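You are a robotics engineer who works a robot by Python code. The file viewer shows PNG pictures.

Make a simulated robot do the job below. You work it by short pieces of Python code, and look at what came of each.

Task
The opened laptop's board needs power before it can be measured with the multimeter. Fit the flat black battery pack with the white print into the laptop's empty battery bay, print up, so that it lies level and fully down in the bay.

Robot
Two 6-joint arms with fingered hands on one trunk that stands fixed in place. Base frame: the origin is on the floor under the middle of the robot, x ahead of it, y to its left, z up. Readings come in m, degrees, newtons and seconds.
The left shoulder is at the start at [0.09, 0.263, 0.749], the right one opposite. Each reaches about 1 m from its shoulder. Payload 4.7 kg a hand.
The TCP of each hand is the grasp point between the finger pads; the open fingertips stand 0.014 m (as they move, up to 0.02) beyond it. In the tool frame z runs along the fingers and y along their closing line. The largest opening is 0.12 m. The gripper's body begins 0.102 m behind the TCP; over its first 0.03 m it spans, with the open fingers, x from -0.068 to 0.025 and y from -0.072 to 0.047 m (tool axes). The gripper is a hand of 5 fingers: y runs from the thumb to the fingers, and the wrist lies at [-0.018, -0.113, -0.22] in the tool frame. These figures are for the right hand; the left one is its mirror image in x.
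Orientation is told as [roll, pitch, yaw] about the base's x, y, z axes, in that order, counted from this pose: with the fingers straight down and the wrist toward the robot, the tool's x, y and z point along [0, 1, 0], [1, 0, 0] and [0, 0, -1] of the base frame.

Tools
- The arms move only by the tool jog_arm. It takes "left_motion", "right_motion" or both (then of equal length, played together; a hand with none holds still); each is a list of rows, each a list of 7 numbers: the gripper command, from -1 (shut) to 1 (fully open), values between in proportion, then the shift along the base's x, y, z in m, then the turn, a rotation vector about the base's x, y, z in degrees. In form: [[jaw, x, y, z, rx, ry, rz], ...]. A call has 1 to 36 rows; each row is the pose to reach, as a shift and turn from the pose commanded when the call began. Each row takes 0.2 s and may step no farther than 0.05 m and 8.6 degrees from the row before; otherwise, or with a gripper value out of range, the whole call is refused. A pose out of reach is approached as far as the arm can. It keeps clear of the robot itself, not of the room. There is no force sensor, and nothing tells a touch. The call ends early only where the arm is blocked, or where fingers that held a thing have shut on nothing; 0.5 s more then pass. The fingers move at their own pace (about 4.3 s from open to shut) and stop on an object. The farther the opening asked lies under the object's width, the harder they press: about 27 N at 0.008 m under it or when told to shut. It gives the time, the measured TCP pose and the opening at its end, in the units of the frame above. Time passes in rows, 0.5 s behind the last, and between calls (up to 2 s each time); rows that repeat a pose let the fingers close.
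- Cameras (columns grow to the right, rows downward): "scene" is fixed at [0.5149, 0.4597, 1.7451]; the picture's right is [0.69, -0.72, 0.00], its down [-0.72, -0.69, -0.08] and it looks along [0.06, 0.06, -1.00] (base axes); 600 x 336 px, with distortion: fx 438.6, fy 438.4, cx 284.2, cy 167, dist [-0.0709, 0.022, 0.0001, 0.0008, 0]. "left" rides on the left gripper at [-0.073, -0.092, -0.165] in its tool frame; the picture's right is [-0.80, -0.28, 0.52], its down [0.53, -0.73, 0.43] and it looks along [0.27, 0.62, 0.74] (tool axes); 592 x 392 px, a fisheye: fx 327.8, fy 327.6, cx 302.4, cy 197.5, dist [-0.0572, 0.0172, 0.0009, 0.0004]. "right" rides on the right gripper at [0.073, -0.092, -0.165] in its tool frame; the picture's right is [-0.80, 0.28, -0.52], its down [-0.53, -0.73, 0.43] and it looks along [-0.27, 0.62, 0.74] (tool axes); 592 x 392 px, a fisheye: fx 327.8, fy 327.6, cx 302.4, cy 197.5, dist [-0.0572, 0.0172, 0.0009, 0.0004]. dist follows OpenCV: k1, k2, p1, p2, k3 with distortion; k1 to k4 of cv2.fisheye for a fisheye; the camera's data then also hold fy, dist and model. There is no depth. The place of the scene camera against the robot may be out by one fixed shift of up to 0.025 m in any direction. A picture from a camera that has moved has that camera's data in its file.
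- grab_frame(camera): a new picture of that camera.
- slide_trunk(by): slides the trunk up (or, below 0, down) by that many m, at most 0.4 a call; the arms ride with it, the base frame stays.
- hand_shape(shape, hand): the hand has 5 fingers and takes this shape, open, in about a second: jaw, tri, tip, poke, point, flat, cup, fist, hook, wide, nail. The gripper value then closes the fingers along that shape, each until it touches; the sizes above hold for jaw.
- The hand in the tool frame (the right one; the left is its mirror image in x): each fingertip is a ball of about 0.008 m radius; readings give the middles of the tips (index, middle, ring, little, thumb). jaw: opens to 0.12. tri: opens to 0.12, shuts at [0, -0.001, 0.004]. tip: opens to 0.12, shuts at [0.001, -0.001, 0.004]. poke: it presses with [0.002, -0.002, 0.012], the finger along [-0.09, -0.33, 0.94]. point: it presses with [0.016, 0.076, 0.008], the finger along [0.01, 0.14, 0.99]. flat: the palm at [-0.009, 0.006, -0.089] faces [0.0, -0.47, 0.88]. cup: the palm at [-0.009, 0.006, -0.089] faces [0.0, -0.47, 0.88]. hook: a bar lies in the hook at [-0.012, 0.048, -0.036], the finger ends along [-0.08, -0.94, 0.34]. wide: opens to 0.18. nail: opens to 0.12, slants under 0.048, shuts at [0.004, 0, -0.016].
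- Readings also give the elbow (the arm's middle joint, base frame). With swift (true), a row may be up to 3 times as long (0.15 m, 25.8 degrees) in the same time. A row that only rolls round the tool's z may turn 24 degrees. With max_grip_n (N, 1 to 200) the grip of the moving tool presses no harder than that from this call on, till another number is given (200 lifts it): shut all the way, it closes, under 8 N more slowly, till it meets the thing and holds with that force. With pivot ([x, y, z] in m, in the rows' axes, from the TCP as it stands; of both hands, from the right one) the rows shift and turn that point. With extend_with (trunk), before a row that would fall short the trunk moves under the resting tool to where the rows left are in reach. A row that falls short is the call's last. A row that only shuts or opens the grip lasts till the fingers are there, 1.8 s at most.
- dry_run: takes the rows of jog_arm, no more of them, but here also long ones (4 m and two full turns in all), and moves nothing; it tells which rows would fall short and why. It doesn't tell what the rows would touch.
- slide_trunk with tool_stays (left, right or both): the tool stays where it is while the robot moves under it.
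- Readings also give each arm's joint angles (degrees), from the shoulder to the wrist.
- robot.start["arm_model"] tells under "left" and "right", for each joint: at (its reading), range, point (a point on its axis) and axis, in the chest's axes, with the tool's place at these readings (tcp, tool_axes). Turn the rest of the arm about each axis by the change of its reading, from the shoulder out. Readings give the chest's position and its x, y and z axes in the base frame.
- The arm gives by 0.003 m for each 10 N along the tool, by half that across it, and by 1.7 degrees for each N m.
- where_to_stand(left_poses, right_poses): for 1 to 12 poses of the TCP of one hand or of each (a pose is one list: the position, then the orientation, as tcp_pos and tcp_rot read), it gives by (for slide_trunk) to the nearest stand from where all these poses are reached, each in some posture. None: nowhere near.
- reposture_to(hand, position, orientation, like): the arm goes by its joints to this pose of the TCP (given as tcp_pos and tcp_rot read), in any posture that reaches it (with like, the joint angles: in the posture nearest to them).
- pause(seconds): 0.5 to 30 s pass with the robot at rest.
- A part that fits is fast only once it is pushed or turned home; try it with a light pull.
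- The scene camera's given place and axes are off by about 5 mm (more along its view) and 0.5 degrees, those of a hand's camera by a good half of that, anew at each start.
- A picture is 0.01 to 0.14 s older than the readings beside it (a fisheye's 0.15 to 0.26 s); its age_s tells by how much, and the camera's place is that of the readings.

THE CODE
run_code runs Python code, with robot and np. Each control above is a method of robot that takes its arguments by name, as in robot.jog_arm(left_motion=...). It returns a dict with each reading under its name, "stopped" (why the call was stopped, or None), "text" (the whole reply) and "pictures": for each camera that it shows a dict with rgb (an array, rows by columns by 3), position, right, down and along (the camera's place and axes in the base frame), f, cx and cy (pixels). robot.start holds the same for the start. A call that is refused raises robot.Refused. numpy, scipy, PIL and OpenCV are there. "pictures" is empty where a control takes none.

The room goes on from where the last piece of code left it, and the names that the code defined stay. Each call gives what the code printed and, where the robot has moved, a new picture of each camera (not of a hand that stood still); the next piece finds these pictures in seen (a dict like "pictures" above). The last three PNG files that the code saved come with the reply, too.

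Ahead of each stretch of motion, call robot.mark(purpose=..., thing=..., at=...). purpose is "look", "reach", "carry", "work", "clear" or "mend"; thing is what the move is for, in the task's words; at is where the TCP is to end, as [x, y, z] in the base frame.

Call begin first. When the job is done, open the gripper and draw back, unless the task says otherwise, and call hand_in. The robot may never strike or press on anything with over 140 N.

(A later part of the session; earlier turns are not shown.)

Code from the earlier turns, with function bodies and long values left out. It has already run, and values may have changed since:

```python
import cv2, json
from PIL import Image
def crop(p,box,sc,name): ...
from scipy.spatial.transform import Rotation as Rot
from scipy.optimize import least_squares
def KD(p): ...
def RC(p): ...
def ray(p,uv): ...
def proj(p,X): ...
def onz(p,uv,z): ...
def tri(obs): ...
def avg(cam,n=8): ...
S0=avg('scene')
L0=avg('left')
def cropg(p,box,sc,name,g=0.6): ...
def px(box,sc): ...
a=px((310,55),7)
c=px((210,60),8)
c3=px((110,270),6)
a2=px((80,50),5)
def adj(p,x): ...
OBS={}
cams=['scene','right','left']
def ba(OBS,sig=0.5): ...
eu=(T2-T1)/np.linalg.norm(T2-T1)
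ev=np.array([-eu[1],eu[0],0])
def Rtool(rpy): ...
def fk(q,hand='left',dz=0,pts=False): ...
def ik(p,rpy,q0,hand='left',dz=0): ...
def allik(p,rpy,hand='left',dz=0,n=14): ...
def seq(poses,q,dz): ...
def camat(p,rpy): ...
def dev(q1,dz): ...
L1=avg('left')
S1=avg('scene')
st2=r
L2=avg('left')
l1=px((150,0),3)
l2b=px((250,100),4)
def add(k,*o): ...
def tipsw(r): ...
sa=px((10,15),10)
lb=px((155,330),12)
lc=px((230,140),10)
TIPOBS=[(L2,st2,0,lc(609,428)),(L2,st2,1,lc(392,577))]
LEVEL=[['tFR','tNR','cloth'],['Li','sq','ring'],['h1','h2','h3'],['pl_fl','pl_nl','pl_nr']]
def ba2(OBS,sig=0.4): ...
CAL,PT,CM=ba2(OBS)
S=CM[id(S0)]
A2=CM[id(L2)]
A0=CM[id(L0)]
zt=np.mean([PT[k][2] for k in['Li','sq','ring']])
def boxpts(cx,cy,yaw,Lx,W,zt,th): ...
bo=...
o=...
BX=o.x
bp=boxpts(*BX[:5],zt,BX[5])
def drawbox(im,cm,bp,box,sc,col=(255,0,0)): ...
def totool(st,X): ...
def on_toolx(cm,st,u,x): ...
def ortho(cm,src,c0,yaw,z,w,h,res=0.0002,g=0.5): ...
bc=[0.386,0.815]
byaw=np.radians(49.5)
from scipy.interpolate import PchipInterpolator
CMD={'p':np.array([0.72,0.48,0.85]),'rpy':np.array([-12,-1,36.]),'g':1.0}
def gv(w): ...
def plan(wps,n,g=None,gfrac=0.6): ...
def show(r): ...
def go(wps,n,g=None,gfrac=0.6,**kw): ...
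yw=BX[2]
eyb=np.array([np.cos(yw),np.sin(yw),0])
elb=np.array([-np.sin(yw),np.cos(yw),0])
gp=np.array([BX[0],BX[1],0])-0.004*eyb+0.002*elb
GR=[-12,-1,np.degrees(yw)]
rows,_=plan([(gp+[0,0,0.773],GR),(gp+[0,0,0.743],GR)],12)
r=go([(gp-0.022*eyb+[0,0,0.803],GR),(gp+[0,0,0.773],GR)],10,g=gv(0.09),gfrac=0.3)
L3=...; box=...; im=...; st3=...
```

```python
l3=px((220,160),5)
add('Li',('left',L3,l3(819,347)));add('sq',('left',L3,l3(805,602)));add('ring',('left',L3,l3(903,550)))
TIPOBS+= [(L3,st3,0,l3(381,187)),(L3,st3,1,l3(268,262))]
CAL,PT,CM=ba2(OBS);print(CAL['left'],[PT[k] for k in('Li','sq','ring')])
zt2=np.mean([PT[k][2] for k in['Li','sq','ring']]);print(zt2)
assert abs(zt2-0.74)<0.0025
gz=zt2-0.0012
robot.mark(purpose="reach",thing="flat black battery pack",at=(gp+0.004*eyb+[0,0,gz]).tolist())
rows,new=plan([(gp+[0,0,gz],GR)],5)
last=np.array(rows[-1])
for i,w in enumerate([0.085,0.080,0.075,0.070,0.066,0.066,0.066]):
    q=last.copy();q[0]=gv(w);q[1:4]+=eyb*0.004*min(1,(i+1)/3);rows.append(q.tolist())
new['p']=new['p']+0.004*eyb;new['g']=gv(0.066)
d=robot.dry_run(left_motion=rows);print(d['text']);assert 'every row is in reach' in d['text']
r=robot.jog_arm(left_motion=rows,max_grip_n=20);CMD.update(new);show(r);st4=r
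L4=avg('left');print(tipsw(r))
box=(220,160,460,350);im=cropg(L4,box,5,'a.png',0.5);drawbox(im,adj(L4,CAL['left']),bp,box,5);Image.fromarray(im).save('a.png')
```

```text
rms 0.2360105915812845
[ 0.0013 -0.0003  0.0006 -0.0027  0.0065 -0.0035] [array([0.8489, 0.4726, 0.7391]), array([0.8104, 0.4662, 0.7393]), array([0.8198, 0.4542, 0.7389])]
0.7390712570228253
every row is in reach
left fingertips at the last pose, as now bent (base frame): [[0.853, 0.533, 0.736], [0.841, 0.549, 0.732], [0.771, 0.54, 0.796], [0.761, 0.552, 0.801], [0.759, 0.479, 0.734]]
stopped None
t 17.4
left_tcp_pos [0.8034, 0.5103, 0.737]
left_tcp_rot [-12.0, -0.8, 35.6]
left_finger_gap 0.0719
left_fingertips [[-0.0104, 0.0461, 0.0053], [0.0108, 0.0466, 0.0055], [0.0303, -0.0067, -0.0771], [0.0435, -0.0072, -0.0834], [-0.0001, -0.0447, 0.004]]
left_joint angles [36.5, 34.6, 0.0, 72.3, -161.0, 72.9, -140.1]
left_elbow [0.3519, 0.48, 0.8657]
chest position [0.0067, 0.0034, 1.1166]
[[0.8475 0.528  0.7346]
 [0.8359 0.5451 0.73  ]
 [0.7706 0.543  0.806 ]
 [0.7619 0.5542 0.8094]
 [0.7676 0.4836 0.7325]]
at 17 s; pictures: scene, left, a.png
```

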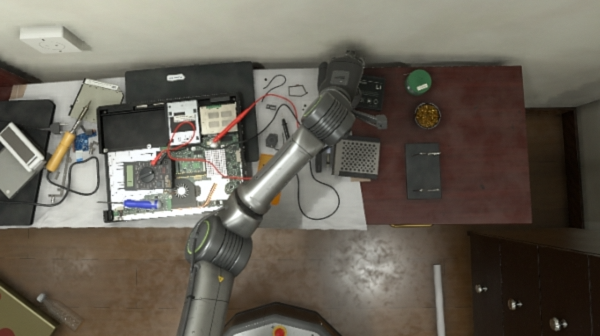

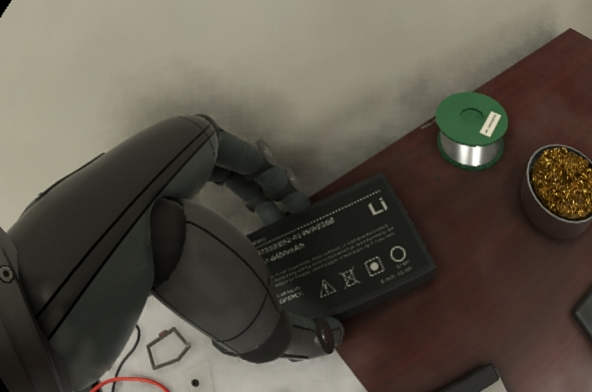

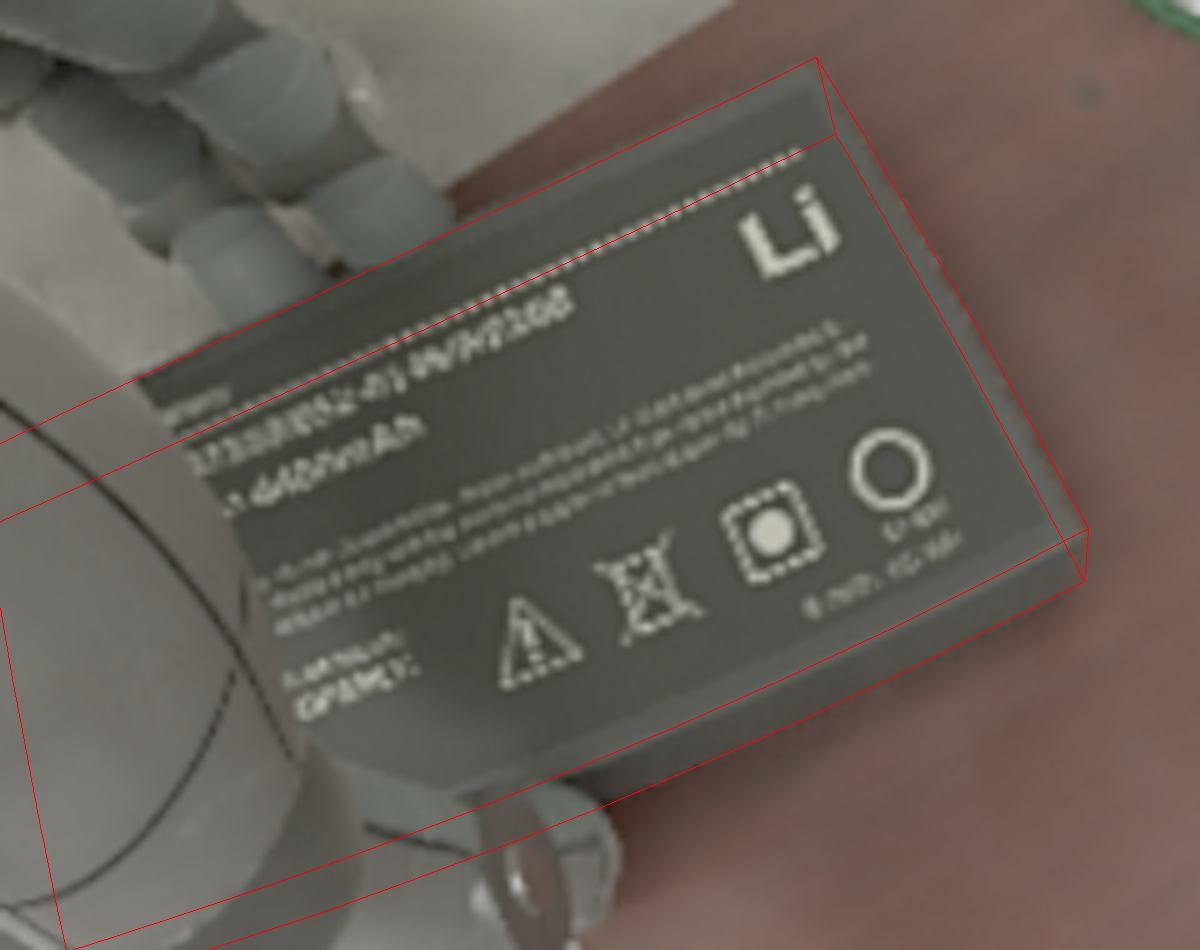

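```python
S=CM[id(S0)];A1=CM[id(L1)];A0=CM[id(L0)]
print('probe rear',tri([(S,a2(872,268)),(A1,l1(467,772))]))
print('probe front',tri([(S,a2(675,455)),(A1,l1(498,890))]))
print('loop',tri([(S,a2(572,400)),(A1,l1(455,928))]))
print('plug rear',tri([(S,a2(412,513)),(A0,c3(388,245))]))
qn=np.array(st4['left_joint angles'])
for dz in(0.5,0.53,0.56):
  print(dz);seq([[0.804,0.51,0.738+dz-.38,-12,-1,36],[0.7,0.58,0.87,-12,-1,40],[0.6,0.66,0.87,-12,-1,43],[0.5,0.74,0.86,-10,-1,46],[0.39,0.815,0.83,-8,-1,49.5],[0.386,0.815,0.80,-6,-1,49.5],[0.386,0.815,0.76,-6,-1,49.5],[0.386,0.815,0.76,-12,-1,49.5],[0.38,0.78,0.87,-6,0,49.5]],qn,dz)
```

```text
probe rear (array([0.6238, 0.6552, 0.738 ]), [array([-0.6, -0.2]), array([ 0.4, -0.4])])
probe front (array([0.4994, 0.657 , 0.7535]), [array([-0.7, -0.2]), array([ 0.4, -0.4])])
loop (array([0.4856, 0.7078, 0.7526]), [array([-0.2, -0.1]), array([ 0.1, -0.1])])
plug rear (array([0.4048, 0.7137, 0.7815]), [array([ 1.4, -0.1]), array([-1. ,  1.6])])
0.5
   [  0.804   0.51    0.858 -12.     -1.     36.   ] [  37.   34.    0.   70. -161.   72. -140.] 0.0 elbow [0.36 0.47 0.99]
   [  0.7    0.58   0.87 -12.    -1.    40.  ] [  23.   46.    0.   88. -153.   76. -132.] 0.0 elbow [0.26 0.56 0.98]
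   [  0.6    0.66   0.87 -12.    -1.    43.  ] [   8.   61.    0.   95. -141.   68. -123.] 0.0 elbow [0.15 0.64 1.04]
   [  0.5    0.74   0.86 -10.    -1.    46.  ] [ -10.   75.    0.   96. -134.   52. -116.] 0.0 elbow [0.06 0.68 1.13]
   [ 0.39   0.815  0.83  -8.    -1.    49.5  ] [ -31.   84.    0.   92. -132.   32. -108.] 0.0 elbow [0.   0.69 1.2 ]
   [ 0.386  0.815  0.8   -6.    -1.    49.5  ] [ -27.   78.    0.   91. -136.   37. -113.] 0.0 elbow [-0.01  0.68  1.16]
   [ 0.386  0.815  0.76  -6.    -1.    49.5  ] [ -23.   71.    0.   87. -138.   38. -118.] 0.0 elbow [-0.01  0.67  1.11]
   [  0.386   0.815   0.76  -12.     -1.     49.5  ] [ -25.   72.    0.   85. -131.   30. -121.] 0.0 elbow [-0.01  0.67  1.11]
   [ 0.38  0.78  0.87 -6.    0.   49.5 ] [ -45.  100.    0.  102. -143.   28.  -80.] 0.0 elbow [0.04 0.69 1.31]
0.53
   [  0.804   0.51    0.888 -12.     -1.     36.   ] [  37.   34.    0.   70. -161.   72. -140.] 0.0 elbow [0.36 0.47 1.02]
   [  0.7    0.58   0.87 -12.    -1.    40.  ] [  22.   44.    0.   86. -154.   73. -133.] 0.0 elbow [0.25 0.55 1.  ]
   [  0.6    0.66   0.87 -12.    -1.    43.  ] [   7.   58.    0.   93. -144.   65. -125.] 0.0 elbow [0.15 0.63 1.05]
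   [  0.5    0.74   0.86 -10.    -1.    46.  ] [  -9.   71.    0.   94. -137.   52. -119.] 0.0 elbow [0.06 0.67 1.13]
   [ 0.39   0.815  0.83  -8.    -1.    49.5  ] [ -27.   78.    0.   90. -134.   35. -114.] 0.0 elbow [-0.01  0.68  1.19]
   [ 0.386  0.815  0.8   -6.    -1.    49.5  ] [ -24.   73.    0.   88. -138.   37. -117.] 0.0 elbow [-0.01  0.67  1.15]
   [ 0.386  0.815  0.76  -6.    -1.    49.5  ] [ -20.   67.    0.   83. -140.   37. -122.] 0.0 elbow [-0.01  0.66  1.11]
   [  0.386   0.815   0.76  -12.     -1.     49.5  ] [ -22.   67.    0.   81. -132.   30. -126.] 0.0 elbow [-0.01  0.66  1.11]
   [ 0.38  0.78  0.87 -6.    0.   49.5 ] [ -35.   89.    0.  100. -139.   36.  -96.] 0.0 elbow [0.   0.69 1.27]
0.56
   [  0.804   0.51    0.918 -12.     -1.     36.   ] [  37.   34.    0.   70. -161.   72. -140.] 0.0 elbow [0.36 0.47 1.05]
   [  0.7    0.58   0.87 -12.    -1.    40.  ] [  21.   42.    0.   83. -156.   69. -134.] 0.0 elbow [0.25 0.54 1.02]
   [  0.6    0.66   0.87 -12.    -1.    43.  ] [   7.   55.    0.   91. -146.   63. -127.] 0.0 elbow [0.14 0.61 1.06]
   [  0.5    0.74   0.86 -10.    -1.    46.  ] [  -8.   67.    0.   91. -139.   51. -121.] 0.0 elbow [0.06 0.66 1.13]
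   [ 0.39   0.815  0.83  -8.    -1.    49.5  ] [ -24.   73.    0.   87. -135.   35. -118.] 0.0 elbow [-0.01  0.67  1.18]
   [ 0.386  0.815  0.8   -6.    -1.    49.5  ] [ -21.   68.    0.   85. -139.   37. -121.] 0.0 elbow [-0.01  0.66  1.15]
   [ 0.386  0.815  0.76  -6.    -1.    49.5  ] [ -18.   63.    0.   80. -141.   36. -126.] 0.0 elbow [-0.    0.64  1.11]
   [  0.386   0.815   0.76  -12.     -1.     49.5  ] [ -19.   63.    0.   77. -132.   29. -130.] 0.0 elbow [-0.01  0.64  1.11]
   [ 0.38  0.78  0.87 -6.    0.   49.5 ] [ -31.   81.    0.   98. -140.   39. -103.] 0.0 elbow [-0.01  0.68  1.24]
at 17 s; pictures: none, as the robot has not moved
```

```python
robot.mark(purpose="carry",thing="flat black battery pack",at=[0.386,0.815,0.76])
r=robot.slide_trunk(by=0.15);show(r);st5=r
CMD['p']=CMD['p']+[0,0,0.15];print(CMD)
L5=avg('left')
box=(220,160,460,350);im=cropg(L5,box,5,'a.png',0.5);drawbox(im,adj(L4,CAL['left']),bp,box,5);Image.fromarray(im).save('a.png')
# where would the bay show from points on the way in?
Rt5=Rtool(st5['left_tcp_rot']);A5=adj(L5,CAL['left'])
CAMp=Rt5.T@(np.array(A5['position'])-st5['left_tcp_pos']);CAMR=Rt5.T@RC(A5)
bay=boxpts(0.3887,0.8127,np.radians(49.5),0.151,0.079,0.745,0.01)
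im=cv2.resize(L5['rgb'],None,fx=2,fy=2)
for i,(p,rpy) in enumerate([([0.47,0.73,0.88],[-12,-1,46]),([0.42,0.76,0.86],[-12,-1,49.5]),([0.35,0.77,0.87],[-12,-1,49.5]),([0.388,0.813,0.86],[-12,-1,49.5]),([0.388,0.813,0.80],[-12,-1,49.5])]):
    drawbox(im,camat(p,rpy),bay,(0,0),2,[(255,0,0),(0,255,0),(0,128,255),(255,255,0),(255,0,255)][i])
Image.fromarray(im).save('b.png')
```

```text
stopped None
t 19.9
left_tcp_pos [0.8044, 0.5131, 0.8867]
left_tcp_rot [-12.0, -0.8, 35.6]
left_finger_gap 0.0719
left_fingertips [[-0.0102, 0.0448, 0.0057], [0.0108, 0.0466, 0.0055], [0.0298, -0.0049, -0.0769], [0.0437, -0.0056, -0.0831], [-0.0001, -0.0447, 0.004]]
left_joint angles [36.4, 34.6, 0.0, 72.6, -161.1, 73.0, -140.0]
left_elbow [0.3537, 0.4798, 1.0167]
chest position [0.0079, 0.0031, 1.2674]
{'p': array([0.8032, 0.5114, 0.8879]), 'rpy': array([-12.    ,  -1.    ,  35.6176]), 'g': 0.10000000000000009}
at 20 s; pictures: scene, right, left, a.png, b.png
```

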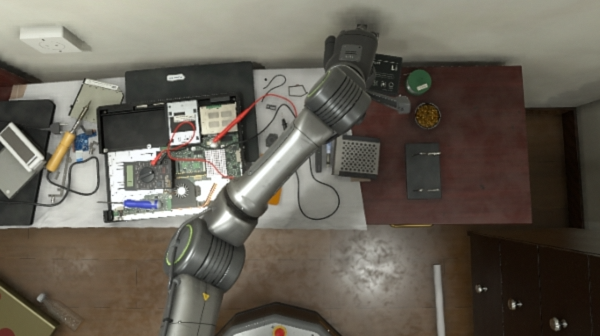

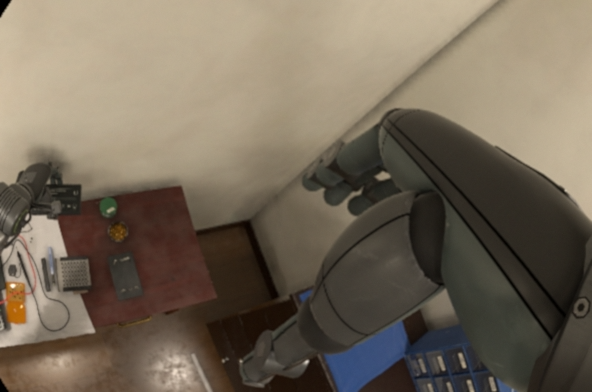

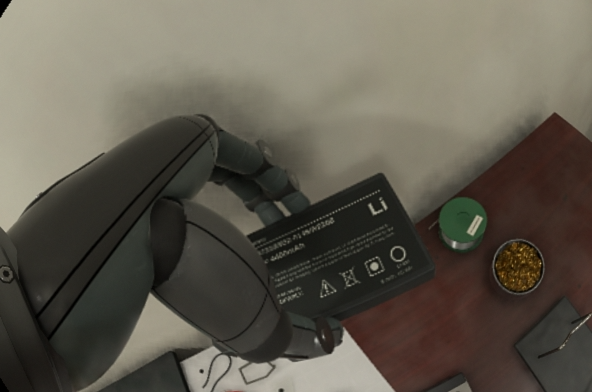

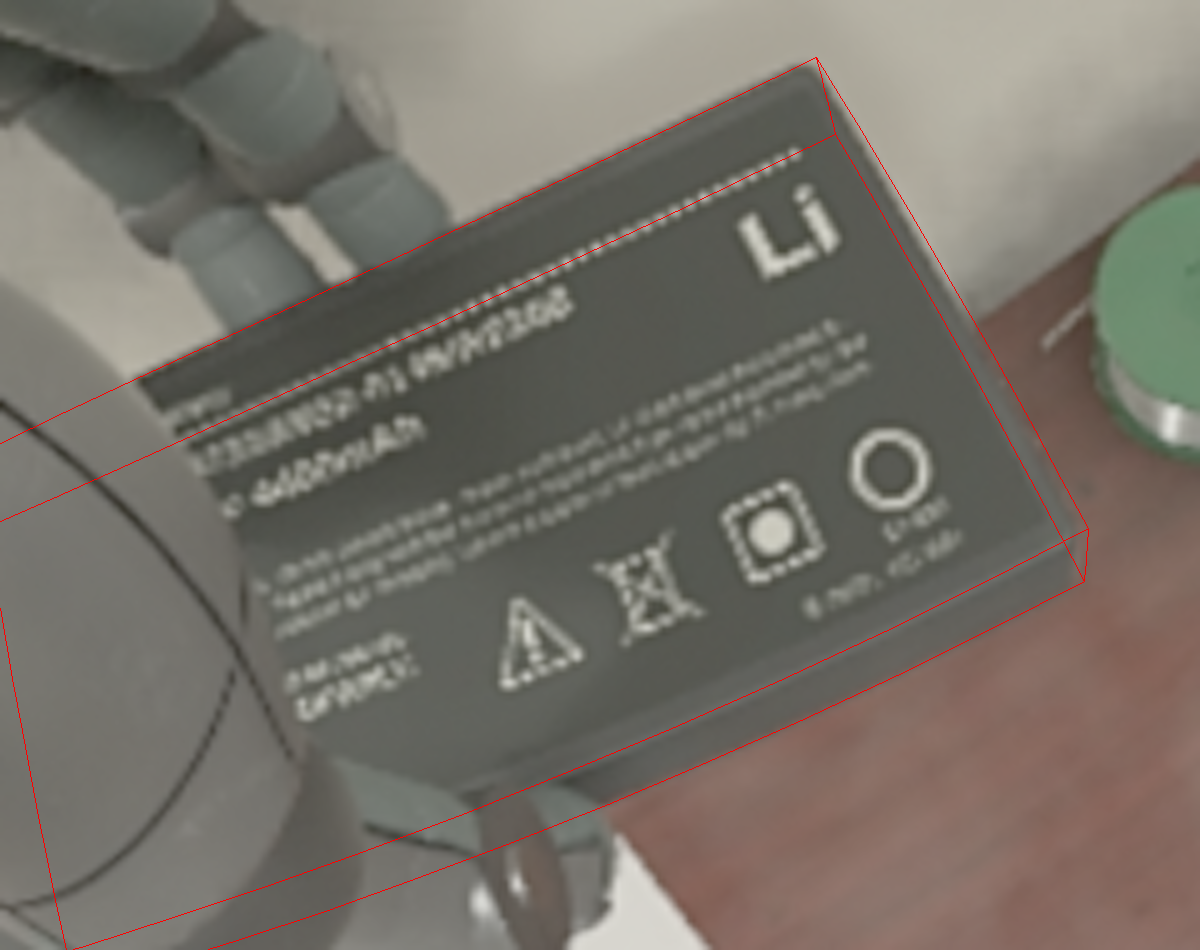

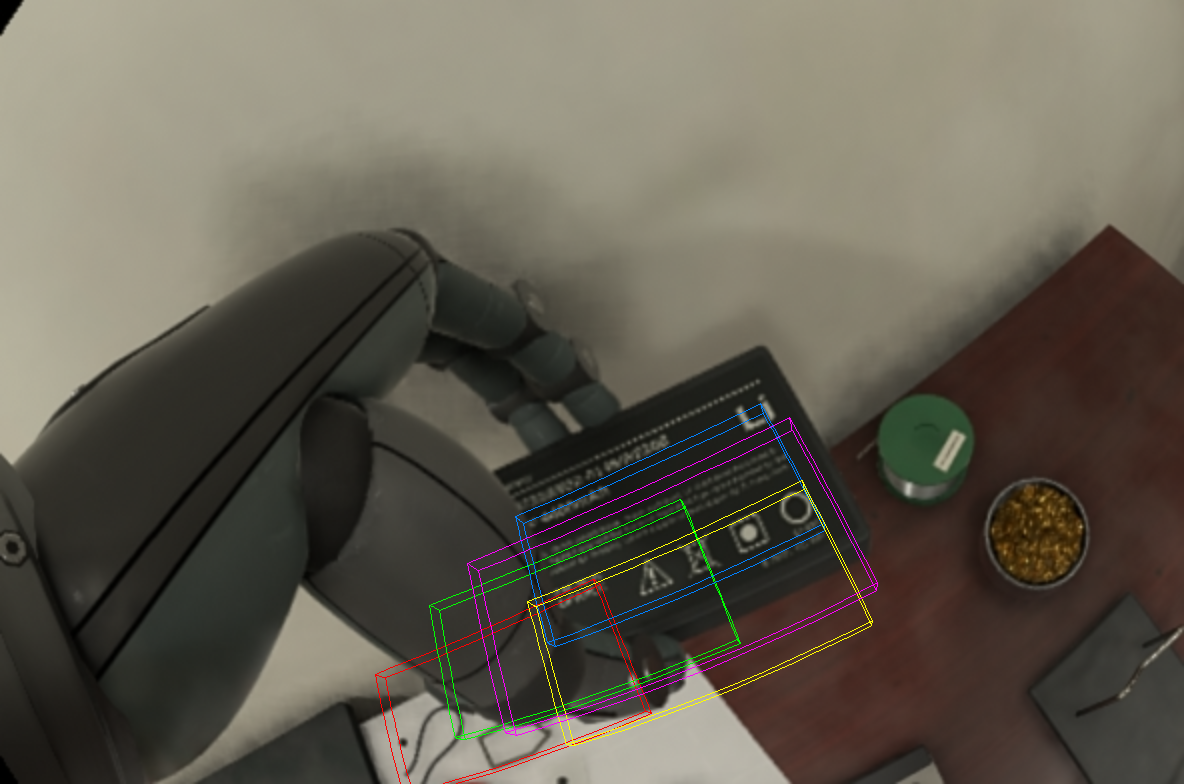

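```python
def UV(u,v,z): return eu*u+ev*v+[0,0,z]
bcen=np.array([0.3887,0.8127,0]);print(bcen@eu,bcen@ev,CMD['p']@eu,CMD['p']@ev)
im=cv2.resize(L5['rgb'],None,fx=2,fy=2)
cands=[(UV(0.0,0.91,0.885),[-12,-1,42]),(UV(-0.08,0.88,0.85),[-12,-1,47]),(UV(-0.28,0.895,0.87),[-12,-1,49.5]),(UV(-0.295,0.895,0.88),[-6,-1,49.5]),(UV(-0.29,0.88,0.86),[-6,-1,49.5])]
for i,(p,rpy) in enumerate(cands):
    drawbox(im,camat(p,rpy),bay,(0,0),2,[(255,0,0),(0,255,0),(0,128,255),(255,255,0),(255,0,255)][i])
Image.fromarray(im).save('b.png')
seq([[*p,*r_] for p,r_ in cands],np.array(st5['left_joint angles']),0.53)
```

```text
-0.2913398957300148 0.8524611692951323 0.2155884873342199 0.927521108714716
   [  0.637   0.65    0.885 -12.     -1.     42.   ] [  13.   55.    0.   89. -145.   68. -129.] 0.0 elbow [0.18 0.61 1.04]
   [  0.559   0.684   0.85  -12.     -1.     47.   ] [   1.   61.    0.   95. -145.   62. -119.] 0.0 elbow [0.11 0.64 1.06]
   [  0.427   0.835   0.87  -12.     -1.     49.5  ] [ -23.   81.    0.   84. -120.   32. -123.] 0.0 elbow [0.02 0.69 1.21]
   [ 0.416  0.846  0.88  -6.    -1.    49.5  ] [ -23.   83.    0.   86. -124.   37. -120.] 0.0 elbow [0.02 0.69 1.22]
   [ 0.409  0.831  0.86  -6.    -1.    49.5  ] [ -24.   81.    0.   88. -129.   38. -117.] 0.0 elbow [0.01 0.69 1.21]
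at 20 s; pictures: b.png
```

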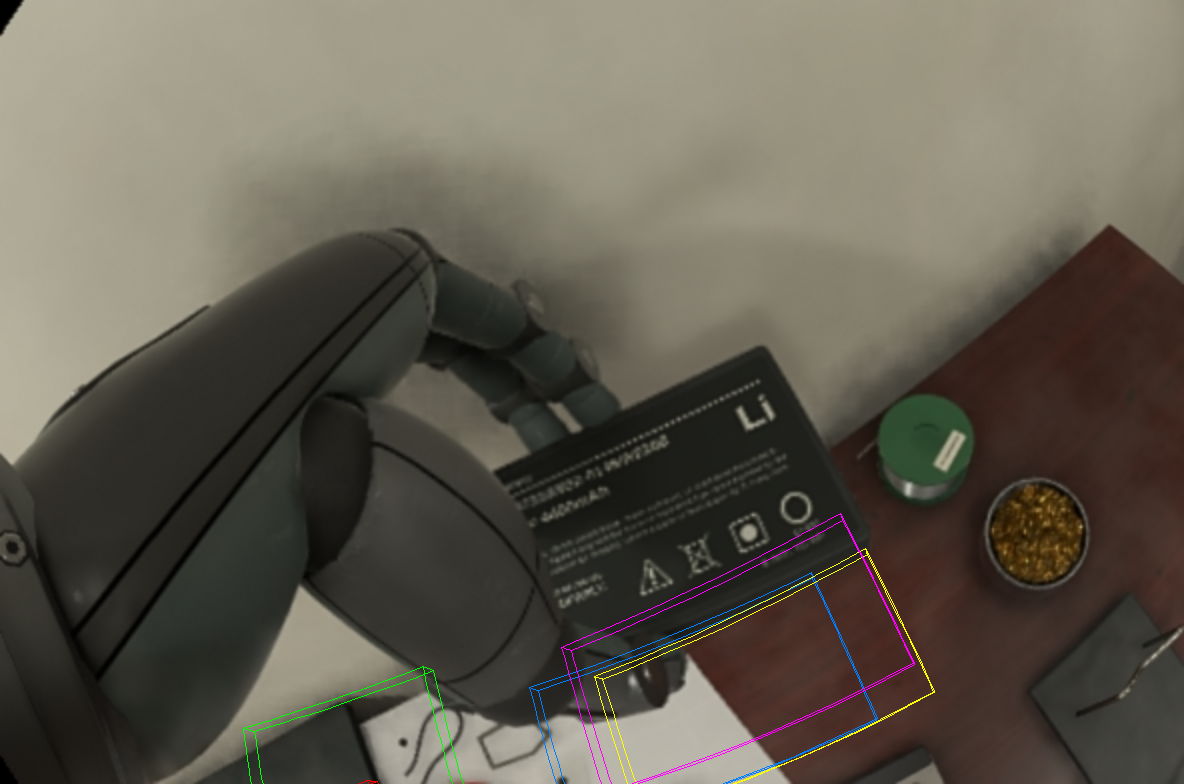

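```python
r=go([(UV(0.0,0.905,0.887),[-11,-1,42]),(UV(-0.288,0.896,0.882),[-6,-1,49.5])],20)
if r:
    st6=r;L6=avg('left',16);S6=avg('scene')
    box=(270,220,530,392);im=cropg(L6,box,5,'a.png',0.5);drawbox(im,adj(L6,CAL['left']),bay,box,5);Image.fromarray(im).save('b.png')
```

```text
stopped None
t 24.2
left_tcp_pos [0.4224, 0.8422, 0.8824]
left_tcp_rot [-6.0, -0.8, 49.5]
left_finger_gap 0.0718
left_fingertips [[-0.0102, 0.0448, 0.0057], [0.0108, 0.0466, 0.0055], [0.0298, -0.0049, -0.0769], [0.0437, -0.0056, -0.0831], [-0.0001, -0.0447, 0.004]]
left_joint angles [-24.3, 84.8, 0.0, 87.7, -125.3, 37.1, -117.5]
left_elbow [0.0213, 0.692, 1.2322]
chest position [0.0035, 0.0053, 1.2673]
at 24 s; pictures: scene, left, a.png, b.png
```

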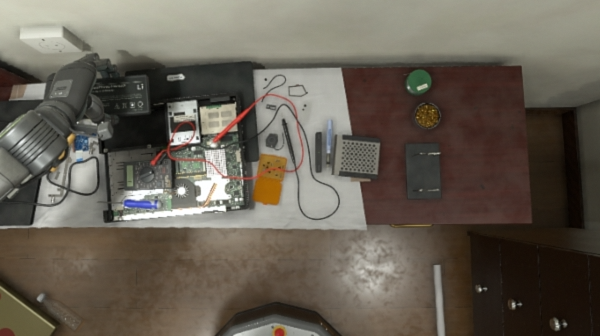

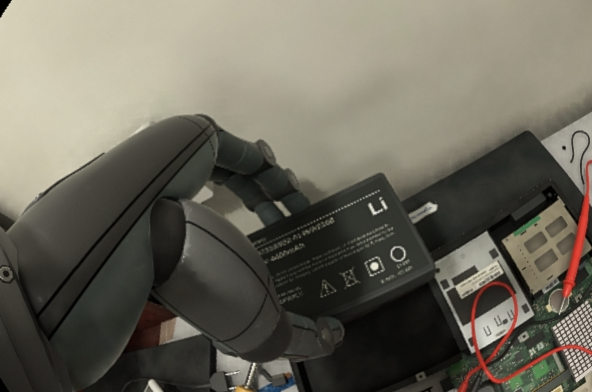

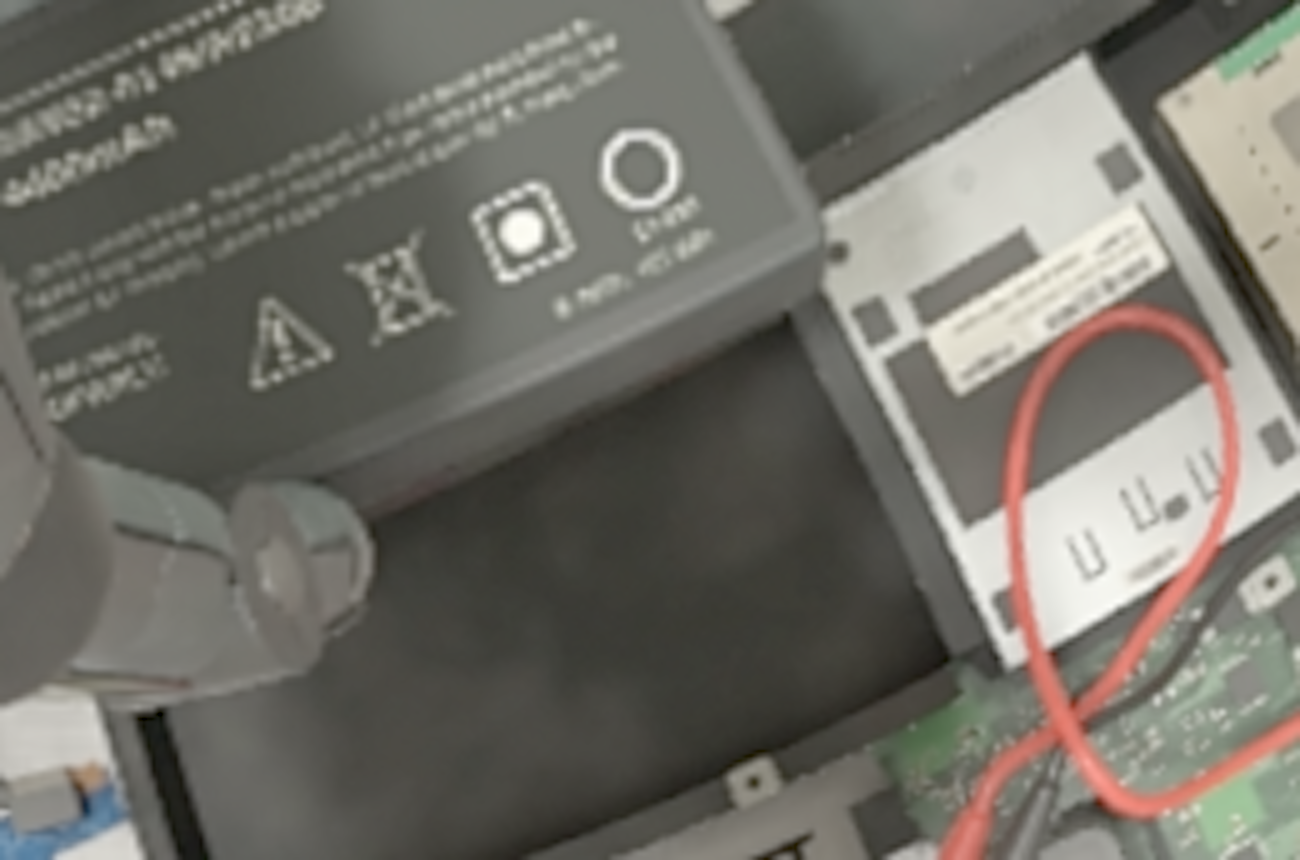

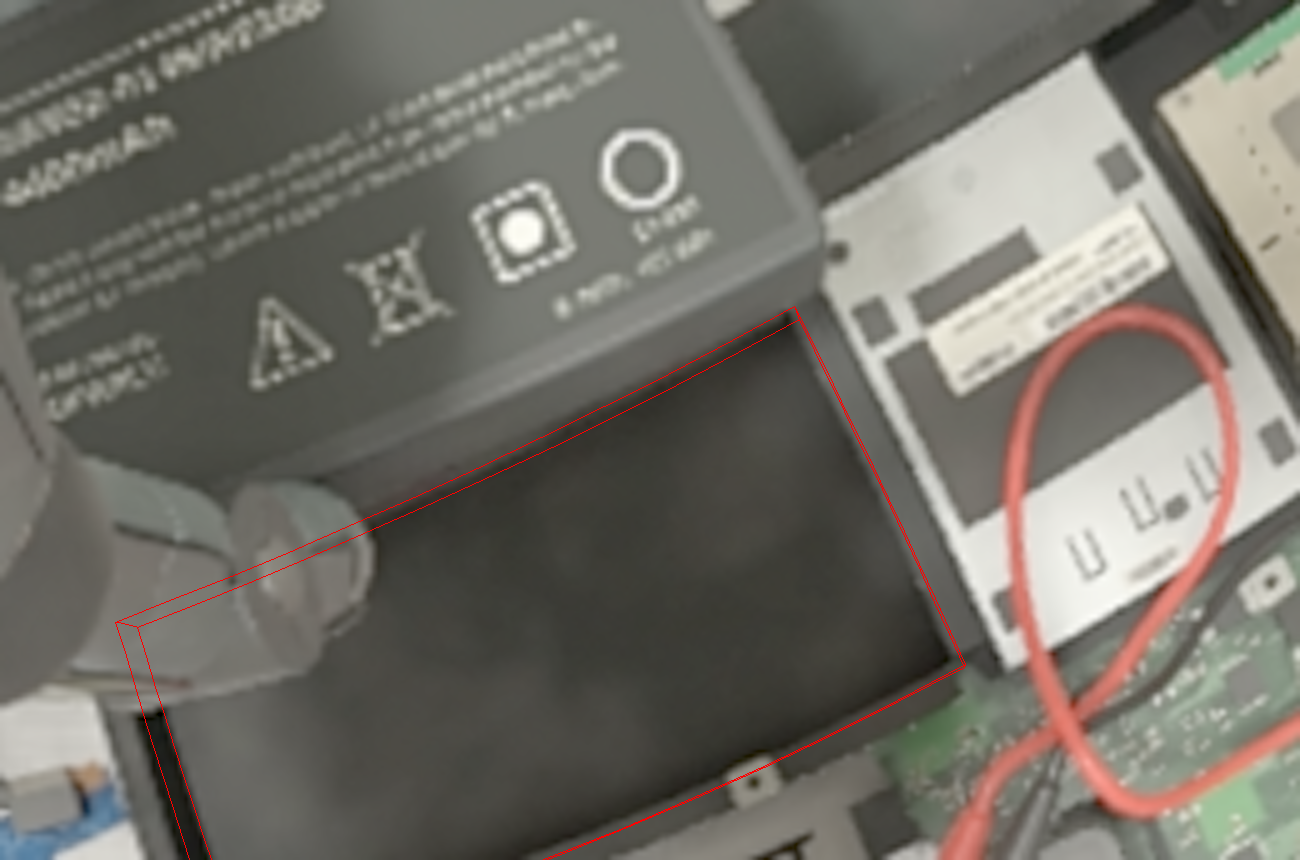

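```python
cropg(S1,(140,65,260,175),9,'a.png',0.8)
cropg(L6,(395,170,592,392),5,'b.png',0.7)
cropg(L1,(230,250,390,392),7,'c.png',0.6)
```

```text
at 24 s; pictures: a.png, b.png, c.png
```

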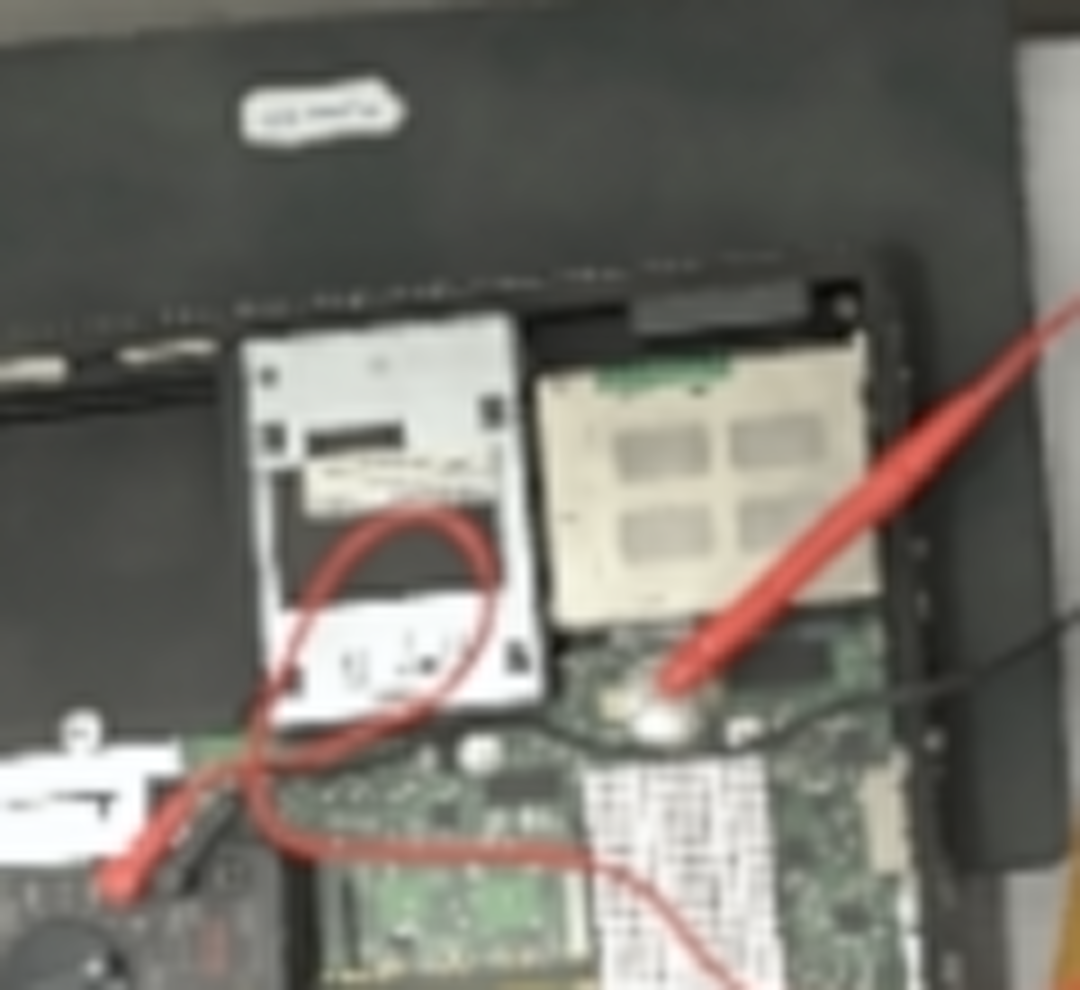

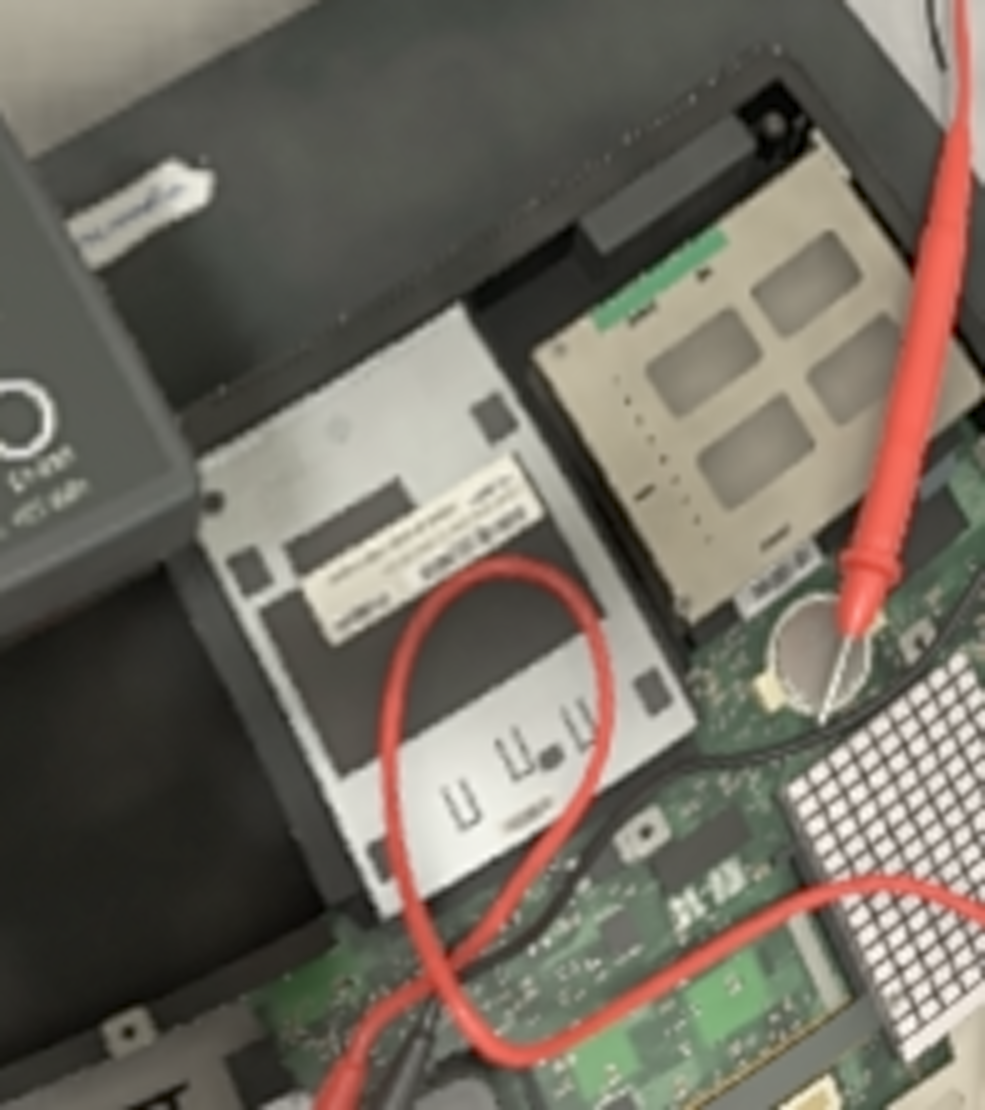

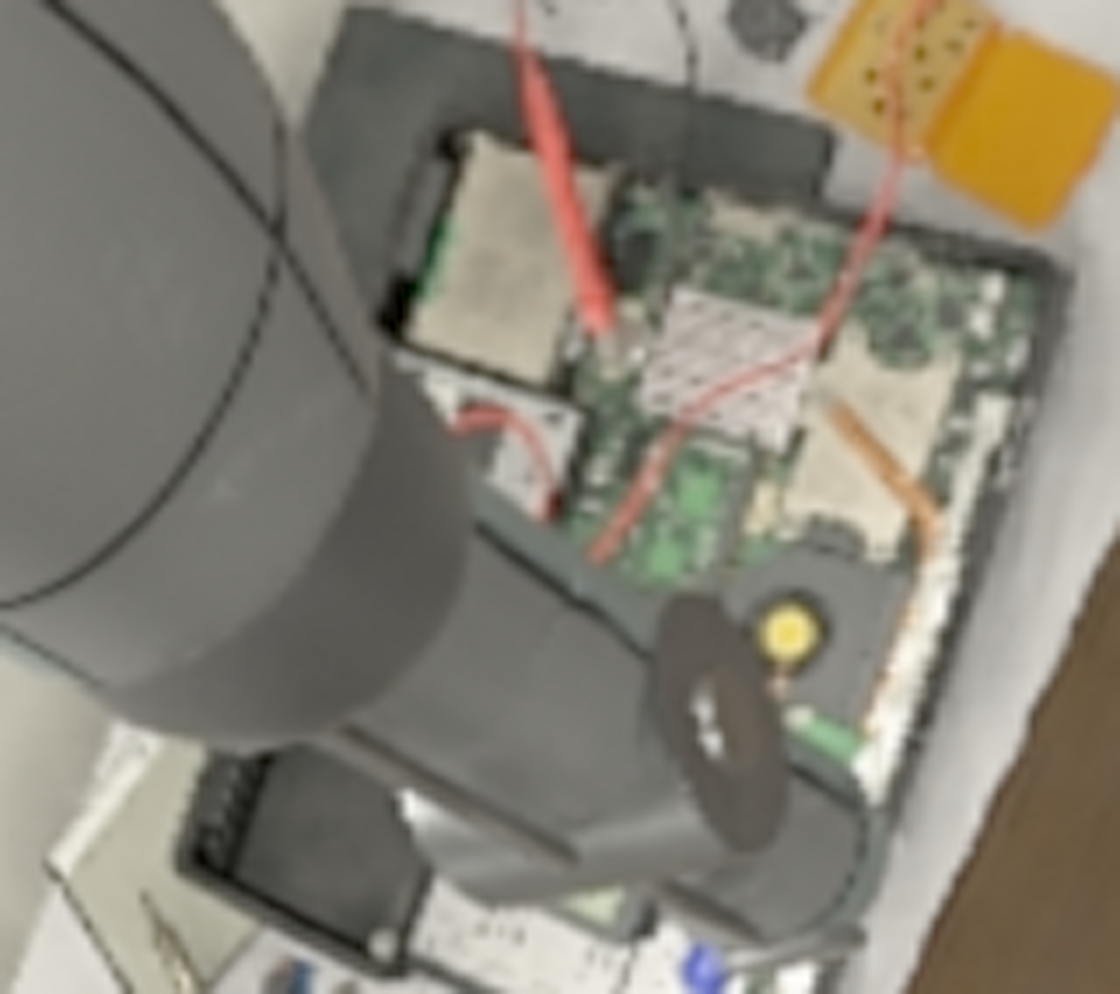

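```python
sb=px((140,65),9);l6=px((395,170),5);l1b=px((230,250),7)
NEW={'d_dot':(sb(267,375),l6(212,501),None),'d_sqL':(sb(273,437),l6(249,571),None),'d_sqR':(sb(491,411),l6(494,417),None),'d_sqN':(sb(517,657),l6(652,691),None),
'd_blob':(sb(428,664),l6(551,757),None),'d_FR':(sb(513,313),l6(461,303),None),'d_NR':(sb(543,696),l6(696,722),l1b(581,408)),
'lug1':(sb(81,733),l6(129,1031),None),'lug2':(sb(481,753),l6(644,833),None),'scrFR':(sb(846,305),l6(774,123),None),
'c_FL':(sb(537,375),l6(532,353),l1b(403,340)),'c_NL':(sb(556,628),l6(692,624),l1b(545,386)),'c_w1':(sb(661,451),l6(704,363),None),'c_w2':(sb(777,441),l6(806,283),None),
'hs_FL':(sb(585,768),l6(783,789),l1b(637,407)),'hs_FR':(sb(763,756),l6(960,652),l1b(677,286))}
for k,(u,v,w) in NEW.items():
    add(k,('scene',S0,u),('left',L6,v))
    if w is not None: add(k,('left',L1,w))
add('screw',('left',L1,l1b(381,943)))
l4=px((220,160),5)
LEVEL.append(['d_dot','d_sqL','d_sqR','d_sqN','d_blob'])
CAL,PT,CM=ba2(OBS);print(CAL)
for k in list(NEW)+['screw','screw2','Li','sq','ring','tFR']: print(k,PT[k])
S=CM[id(S0)];A0=CM[id(L0)];A1=CM[id(L1)];A2=CM[id(L2)];A3=CM[id(L3)];A6=CM[id(L6)]
for k1,k2 in(('d_sqL','d_sqR'),('screw','lug1'),('screw2','scrFR')):
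    d=PT[k2]-PT[k1];print(k1,k2,np.degrees(np.arctan2(d[1],d[0]))+90)
d=PT['d_FR']-PT['d_NR'];print(np.degrees(np.arctan2(d[1],d[0])))
def grid(im,w,h,res=0.0002):
    im=im.copy()
    for x in np.arange(-0.09,0.091,0.01):
        X=int(round((x+w/2)/res));cv2.line(im,(X,0),(X,10),(255,255,0));cv2.putText(im,str(int(round(x*1000))),(X-12,24),0,0.4,(255,255,0))
    for y in np.arange(-0.05,0.051,0.01):
        Y=int(round((h/2-y)/res));cv2.line(im,(0,Y),(10,Y),(255,255,0));cv2.putText(im,str(int(round(y*1000))),(12,Y+4),0,0.4,(255,255,0))
    return im
bc=[0.3887,0.8127]
Image.fromarray(np.vstack([grid(ortho(cm,src,bc,byaw,0.745,0.2,0.12,g=0.45),.2,.12) for cm,src in((A6,L6),(S,S1))])).save('a.png')
Image.fromarray(np.vstack([grid(ortho(cm,src,bc,byaw,0.745,0.2,0.12,g=0.45),.2,.12) for cm,src in((A0,L0),(A1,L1))])).save('b.png')
zt=np.mean([PT[k][2] for k in['Li','sq','ring']])
Image.fromarray(np.vstack([grid(ortho(cm,src,BX[:2],BX[2],zt,0.2,0.1,g=0.45),.2,.1) for cm,src in((A2,L2),(S,S1),(A0,L0))])).save('c.png')
for cm in(A6,S,A0,A1):
    d=cm['position']-np.r_[bc,0.745];print('cam in bay frame',d@[np.sin(byaw),-np.cos(byaw),0],d@[np.cos(byaw),np.sin(byaw),0],d[2])
for cm in(A2,S,A0):
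    d=cm['position']-np.r_[BX[:2],zt];print('cam in bat frame',d@-elb,d@eyb,d[2])
```

```text
rms 0.2209236689345739
{'scene': array([ 0.0077,  0.0116,  0.0136, -0.006 , -0.0032,  0.0047]), 'right': array([ 0.0014,  0.0021,  0.0009, -0.0038,  0.0005,  0.0009]), 'left': array([ 0.0014, -0.0003,  0.0003, -0.0029,  0.0068, -0.0041])}
d_dot [0.4848 0.7892 0.7462]
d_sqL [0.4744 0.7768 0.7462]
d_sqR [0.5181 0.7406 0.7463]
d_sqN [0.4774 0.6916 0.7462]
d_blob [0.4601 0.7067 0.7462]
d_FR [0.5394 0.7546 0.745 ]
d_NR [0.475  0.6805 0.7446]
lug1 [0.3869 0.7593 0.7447]
lug2 [0.4533 0.6823 0.7407]
scrFR [0.5997 0.6947 0.744 ]
c_FL [0.531  0.737  0.7517]
c_NL [0.4901 0.6886 0.7505]
c_w1 [0.5399 0.7008 0.7501]
c_w2 [0.5625 0.682  0.75  ]
hs_FL [0.4679 0.6587 0.7457]
hs_FR [0.5021 0.6287 0.7458]
screw [0.3116 0.826  0.7456]
screw2 [0.3724 0.8925 0.7428]
Li [0.8491 0.4725 0.7388]
sq [0.8105 0.4661 0.739 ]
ring [0.8199 0.4542 0.7386]
tFR [1.1356 0.2609 0.7203]
d_sqL d_sqR 50.35984265334222
screw lug1 48.45040853369998
screw2 scrFR 48.967349839646346
48.986004860120914
cam in bay frame 0.06337430349817044 -0.04876666840446778 0.3060209200089762
cam in bay frame 0.33185512070252 -0.19764554926997105 0.9856054283091303
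cam in bay frame 0.16259063859774228 -0.47501077425043764 0.3392960850337948
cam in bay frame 0.16166264365405955 -0.4752272721216489 0.7192468994518512
cam in bat frame 0.014093282051329599 -0.18057695984404762 0.2857939887261306
cam in bat frame -0.11874321842118914 -0.2737974283250845 0.9917868136698812
cam in bat frame -0.2165153654422949 -0.5836724679742095 0.3454774703945457
at 24 s; pictures: a.png, b.png, c.png
```

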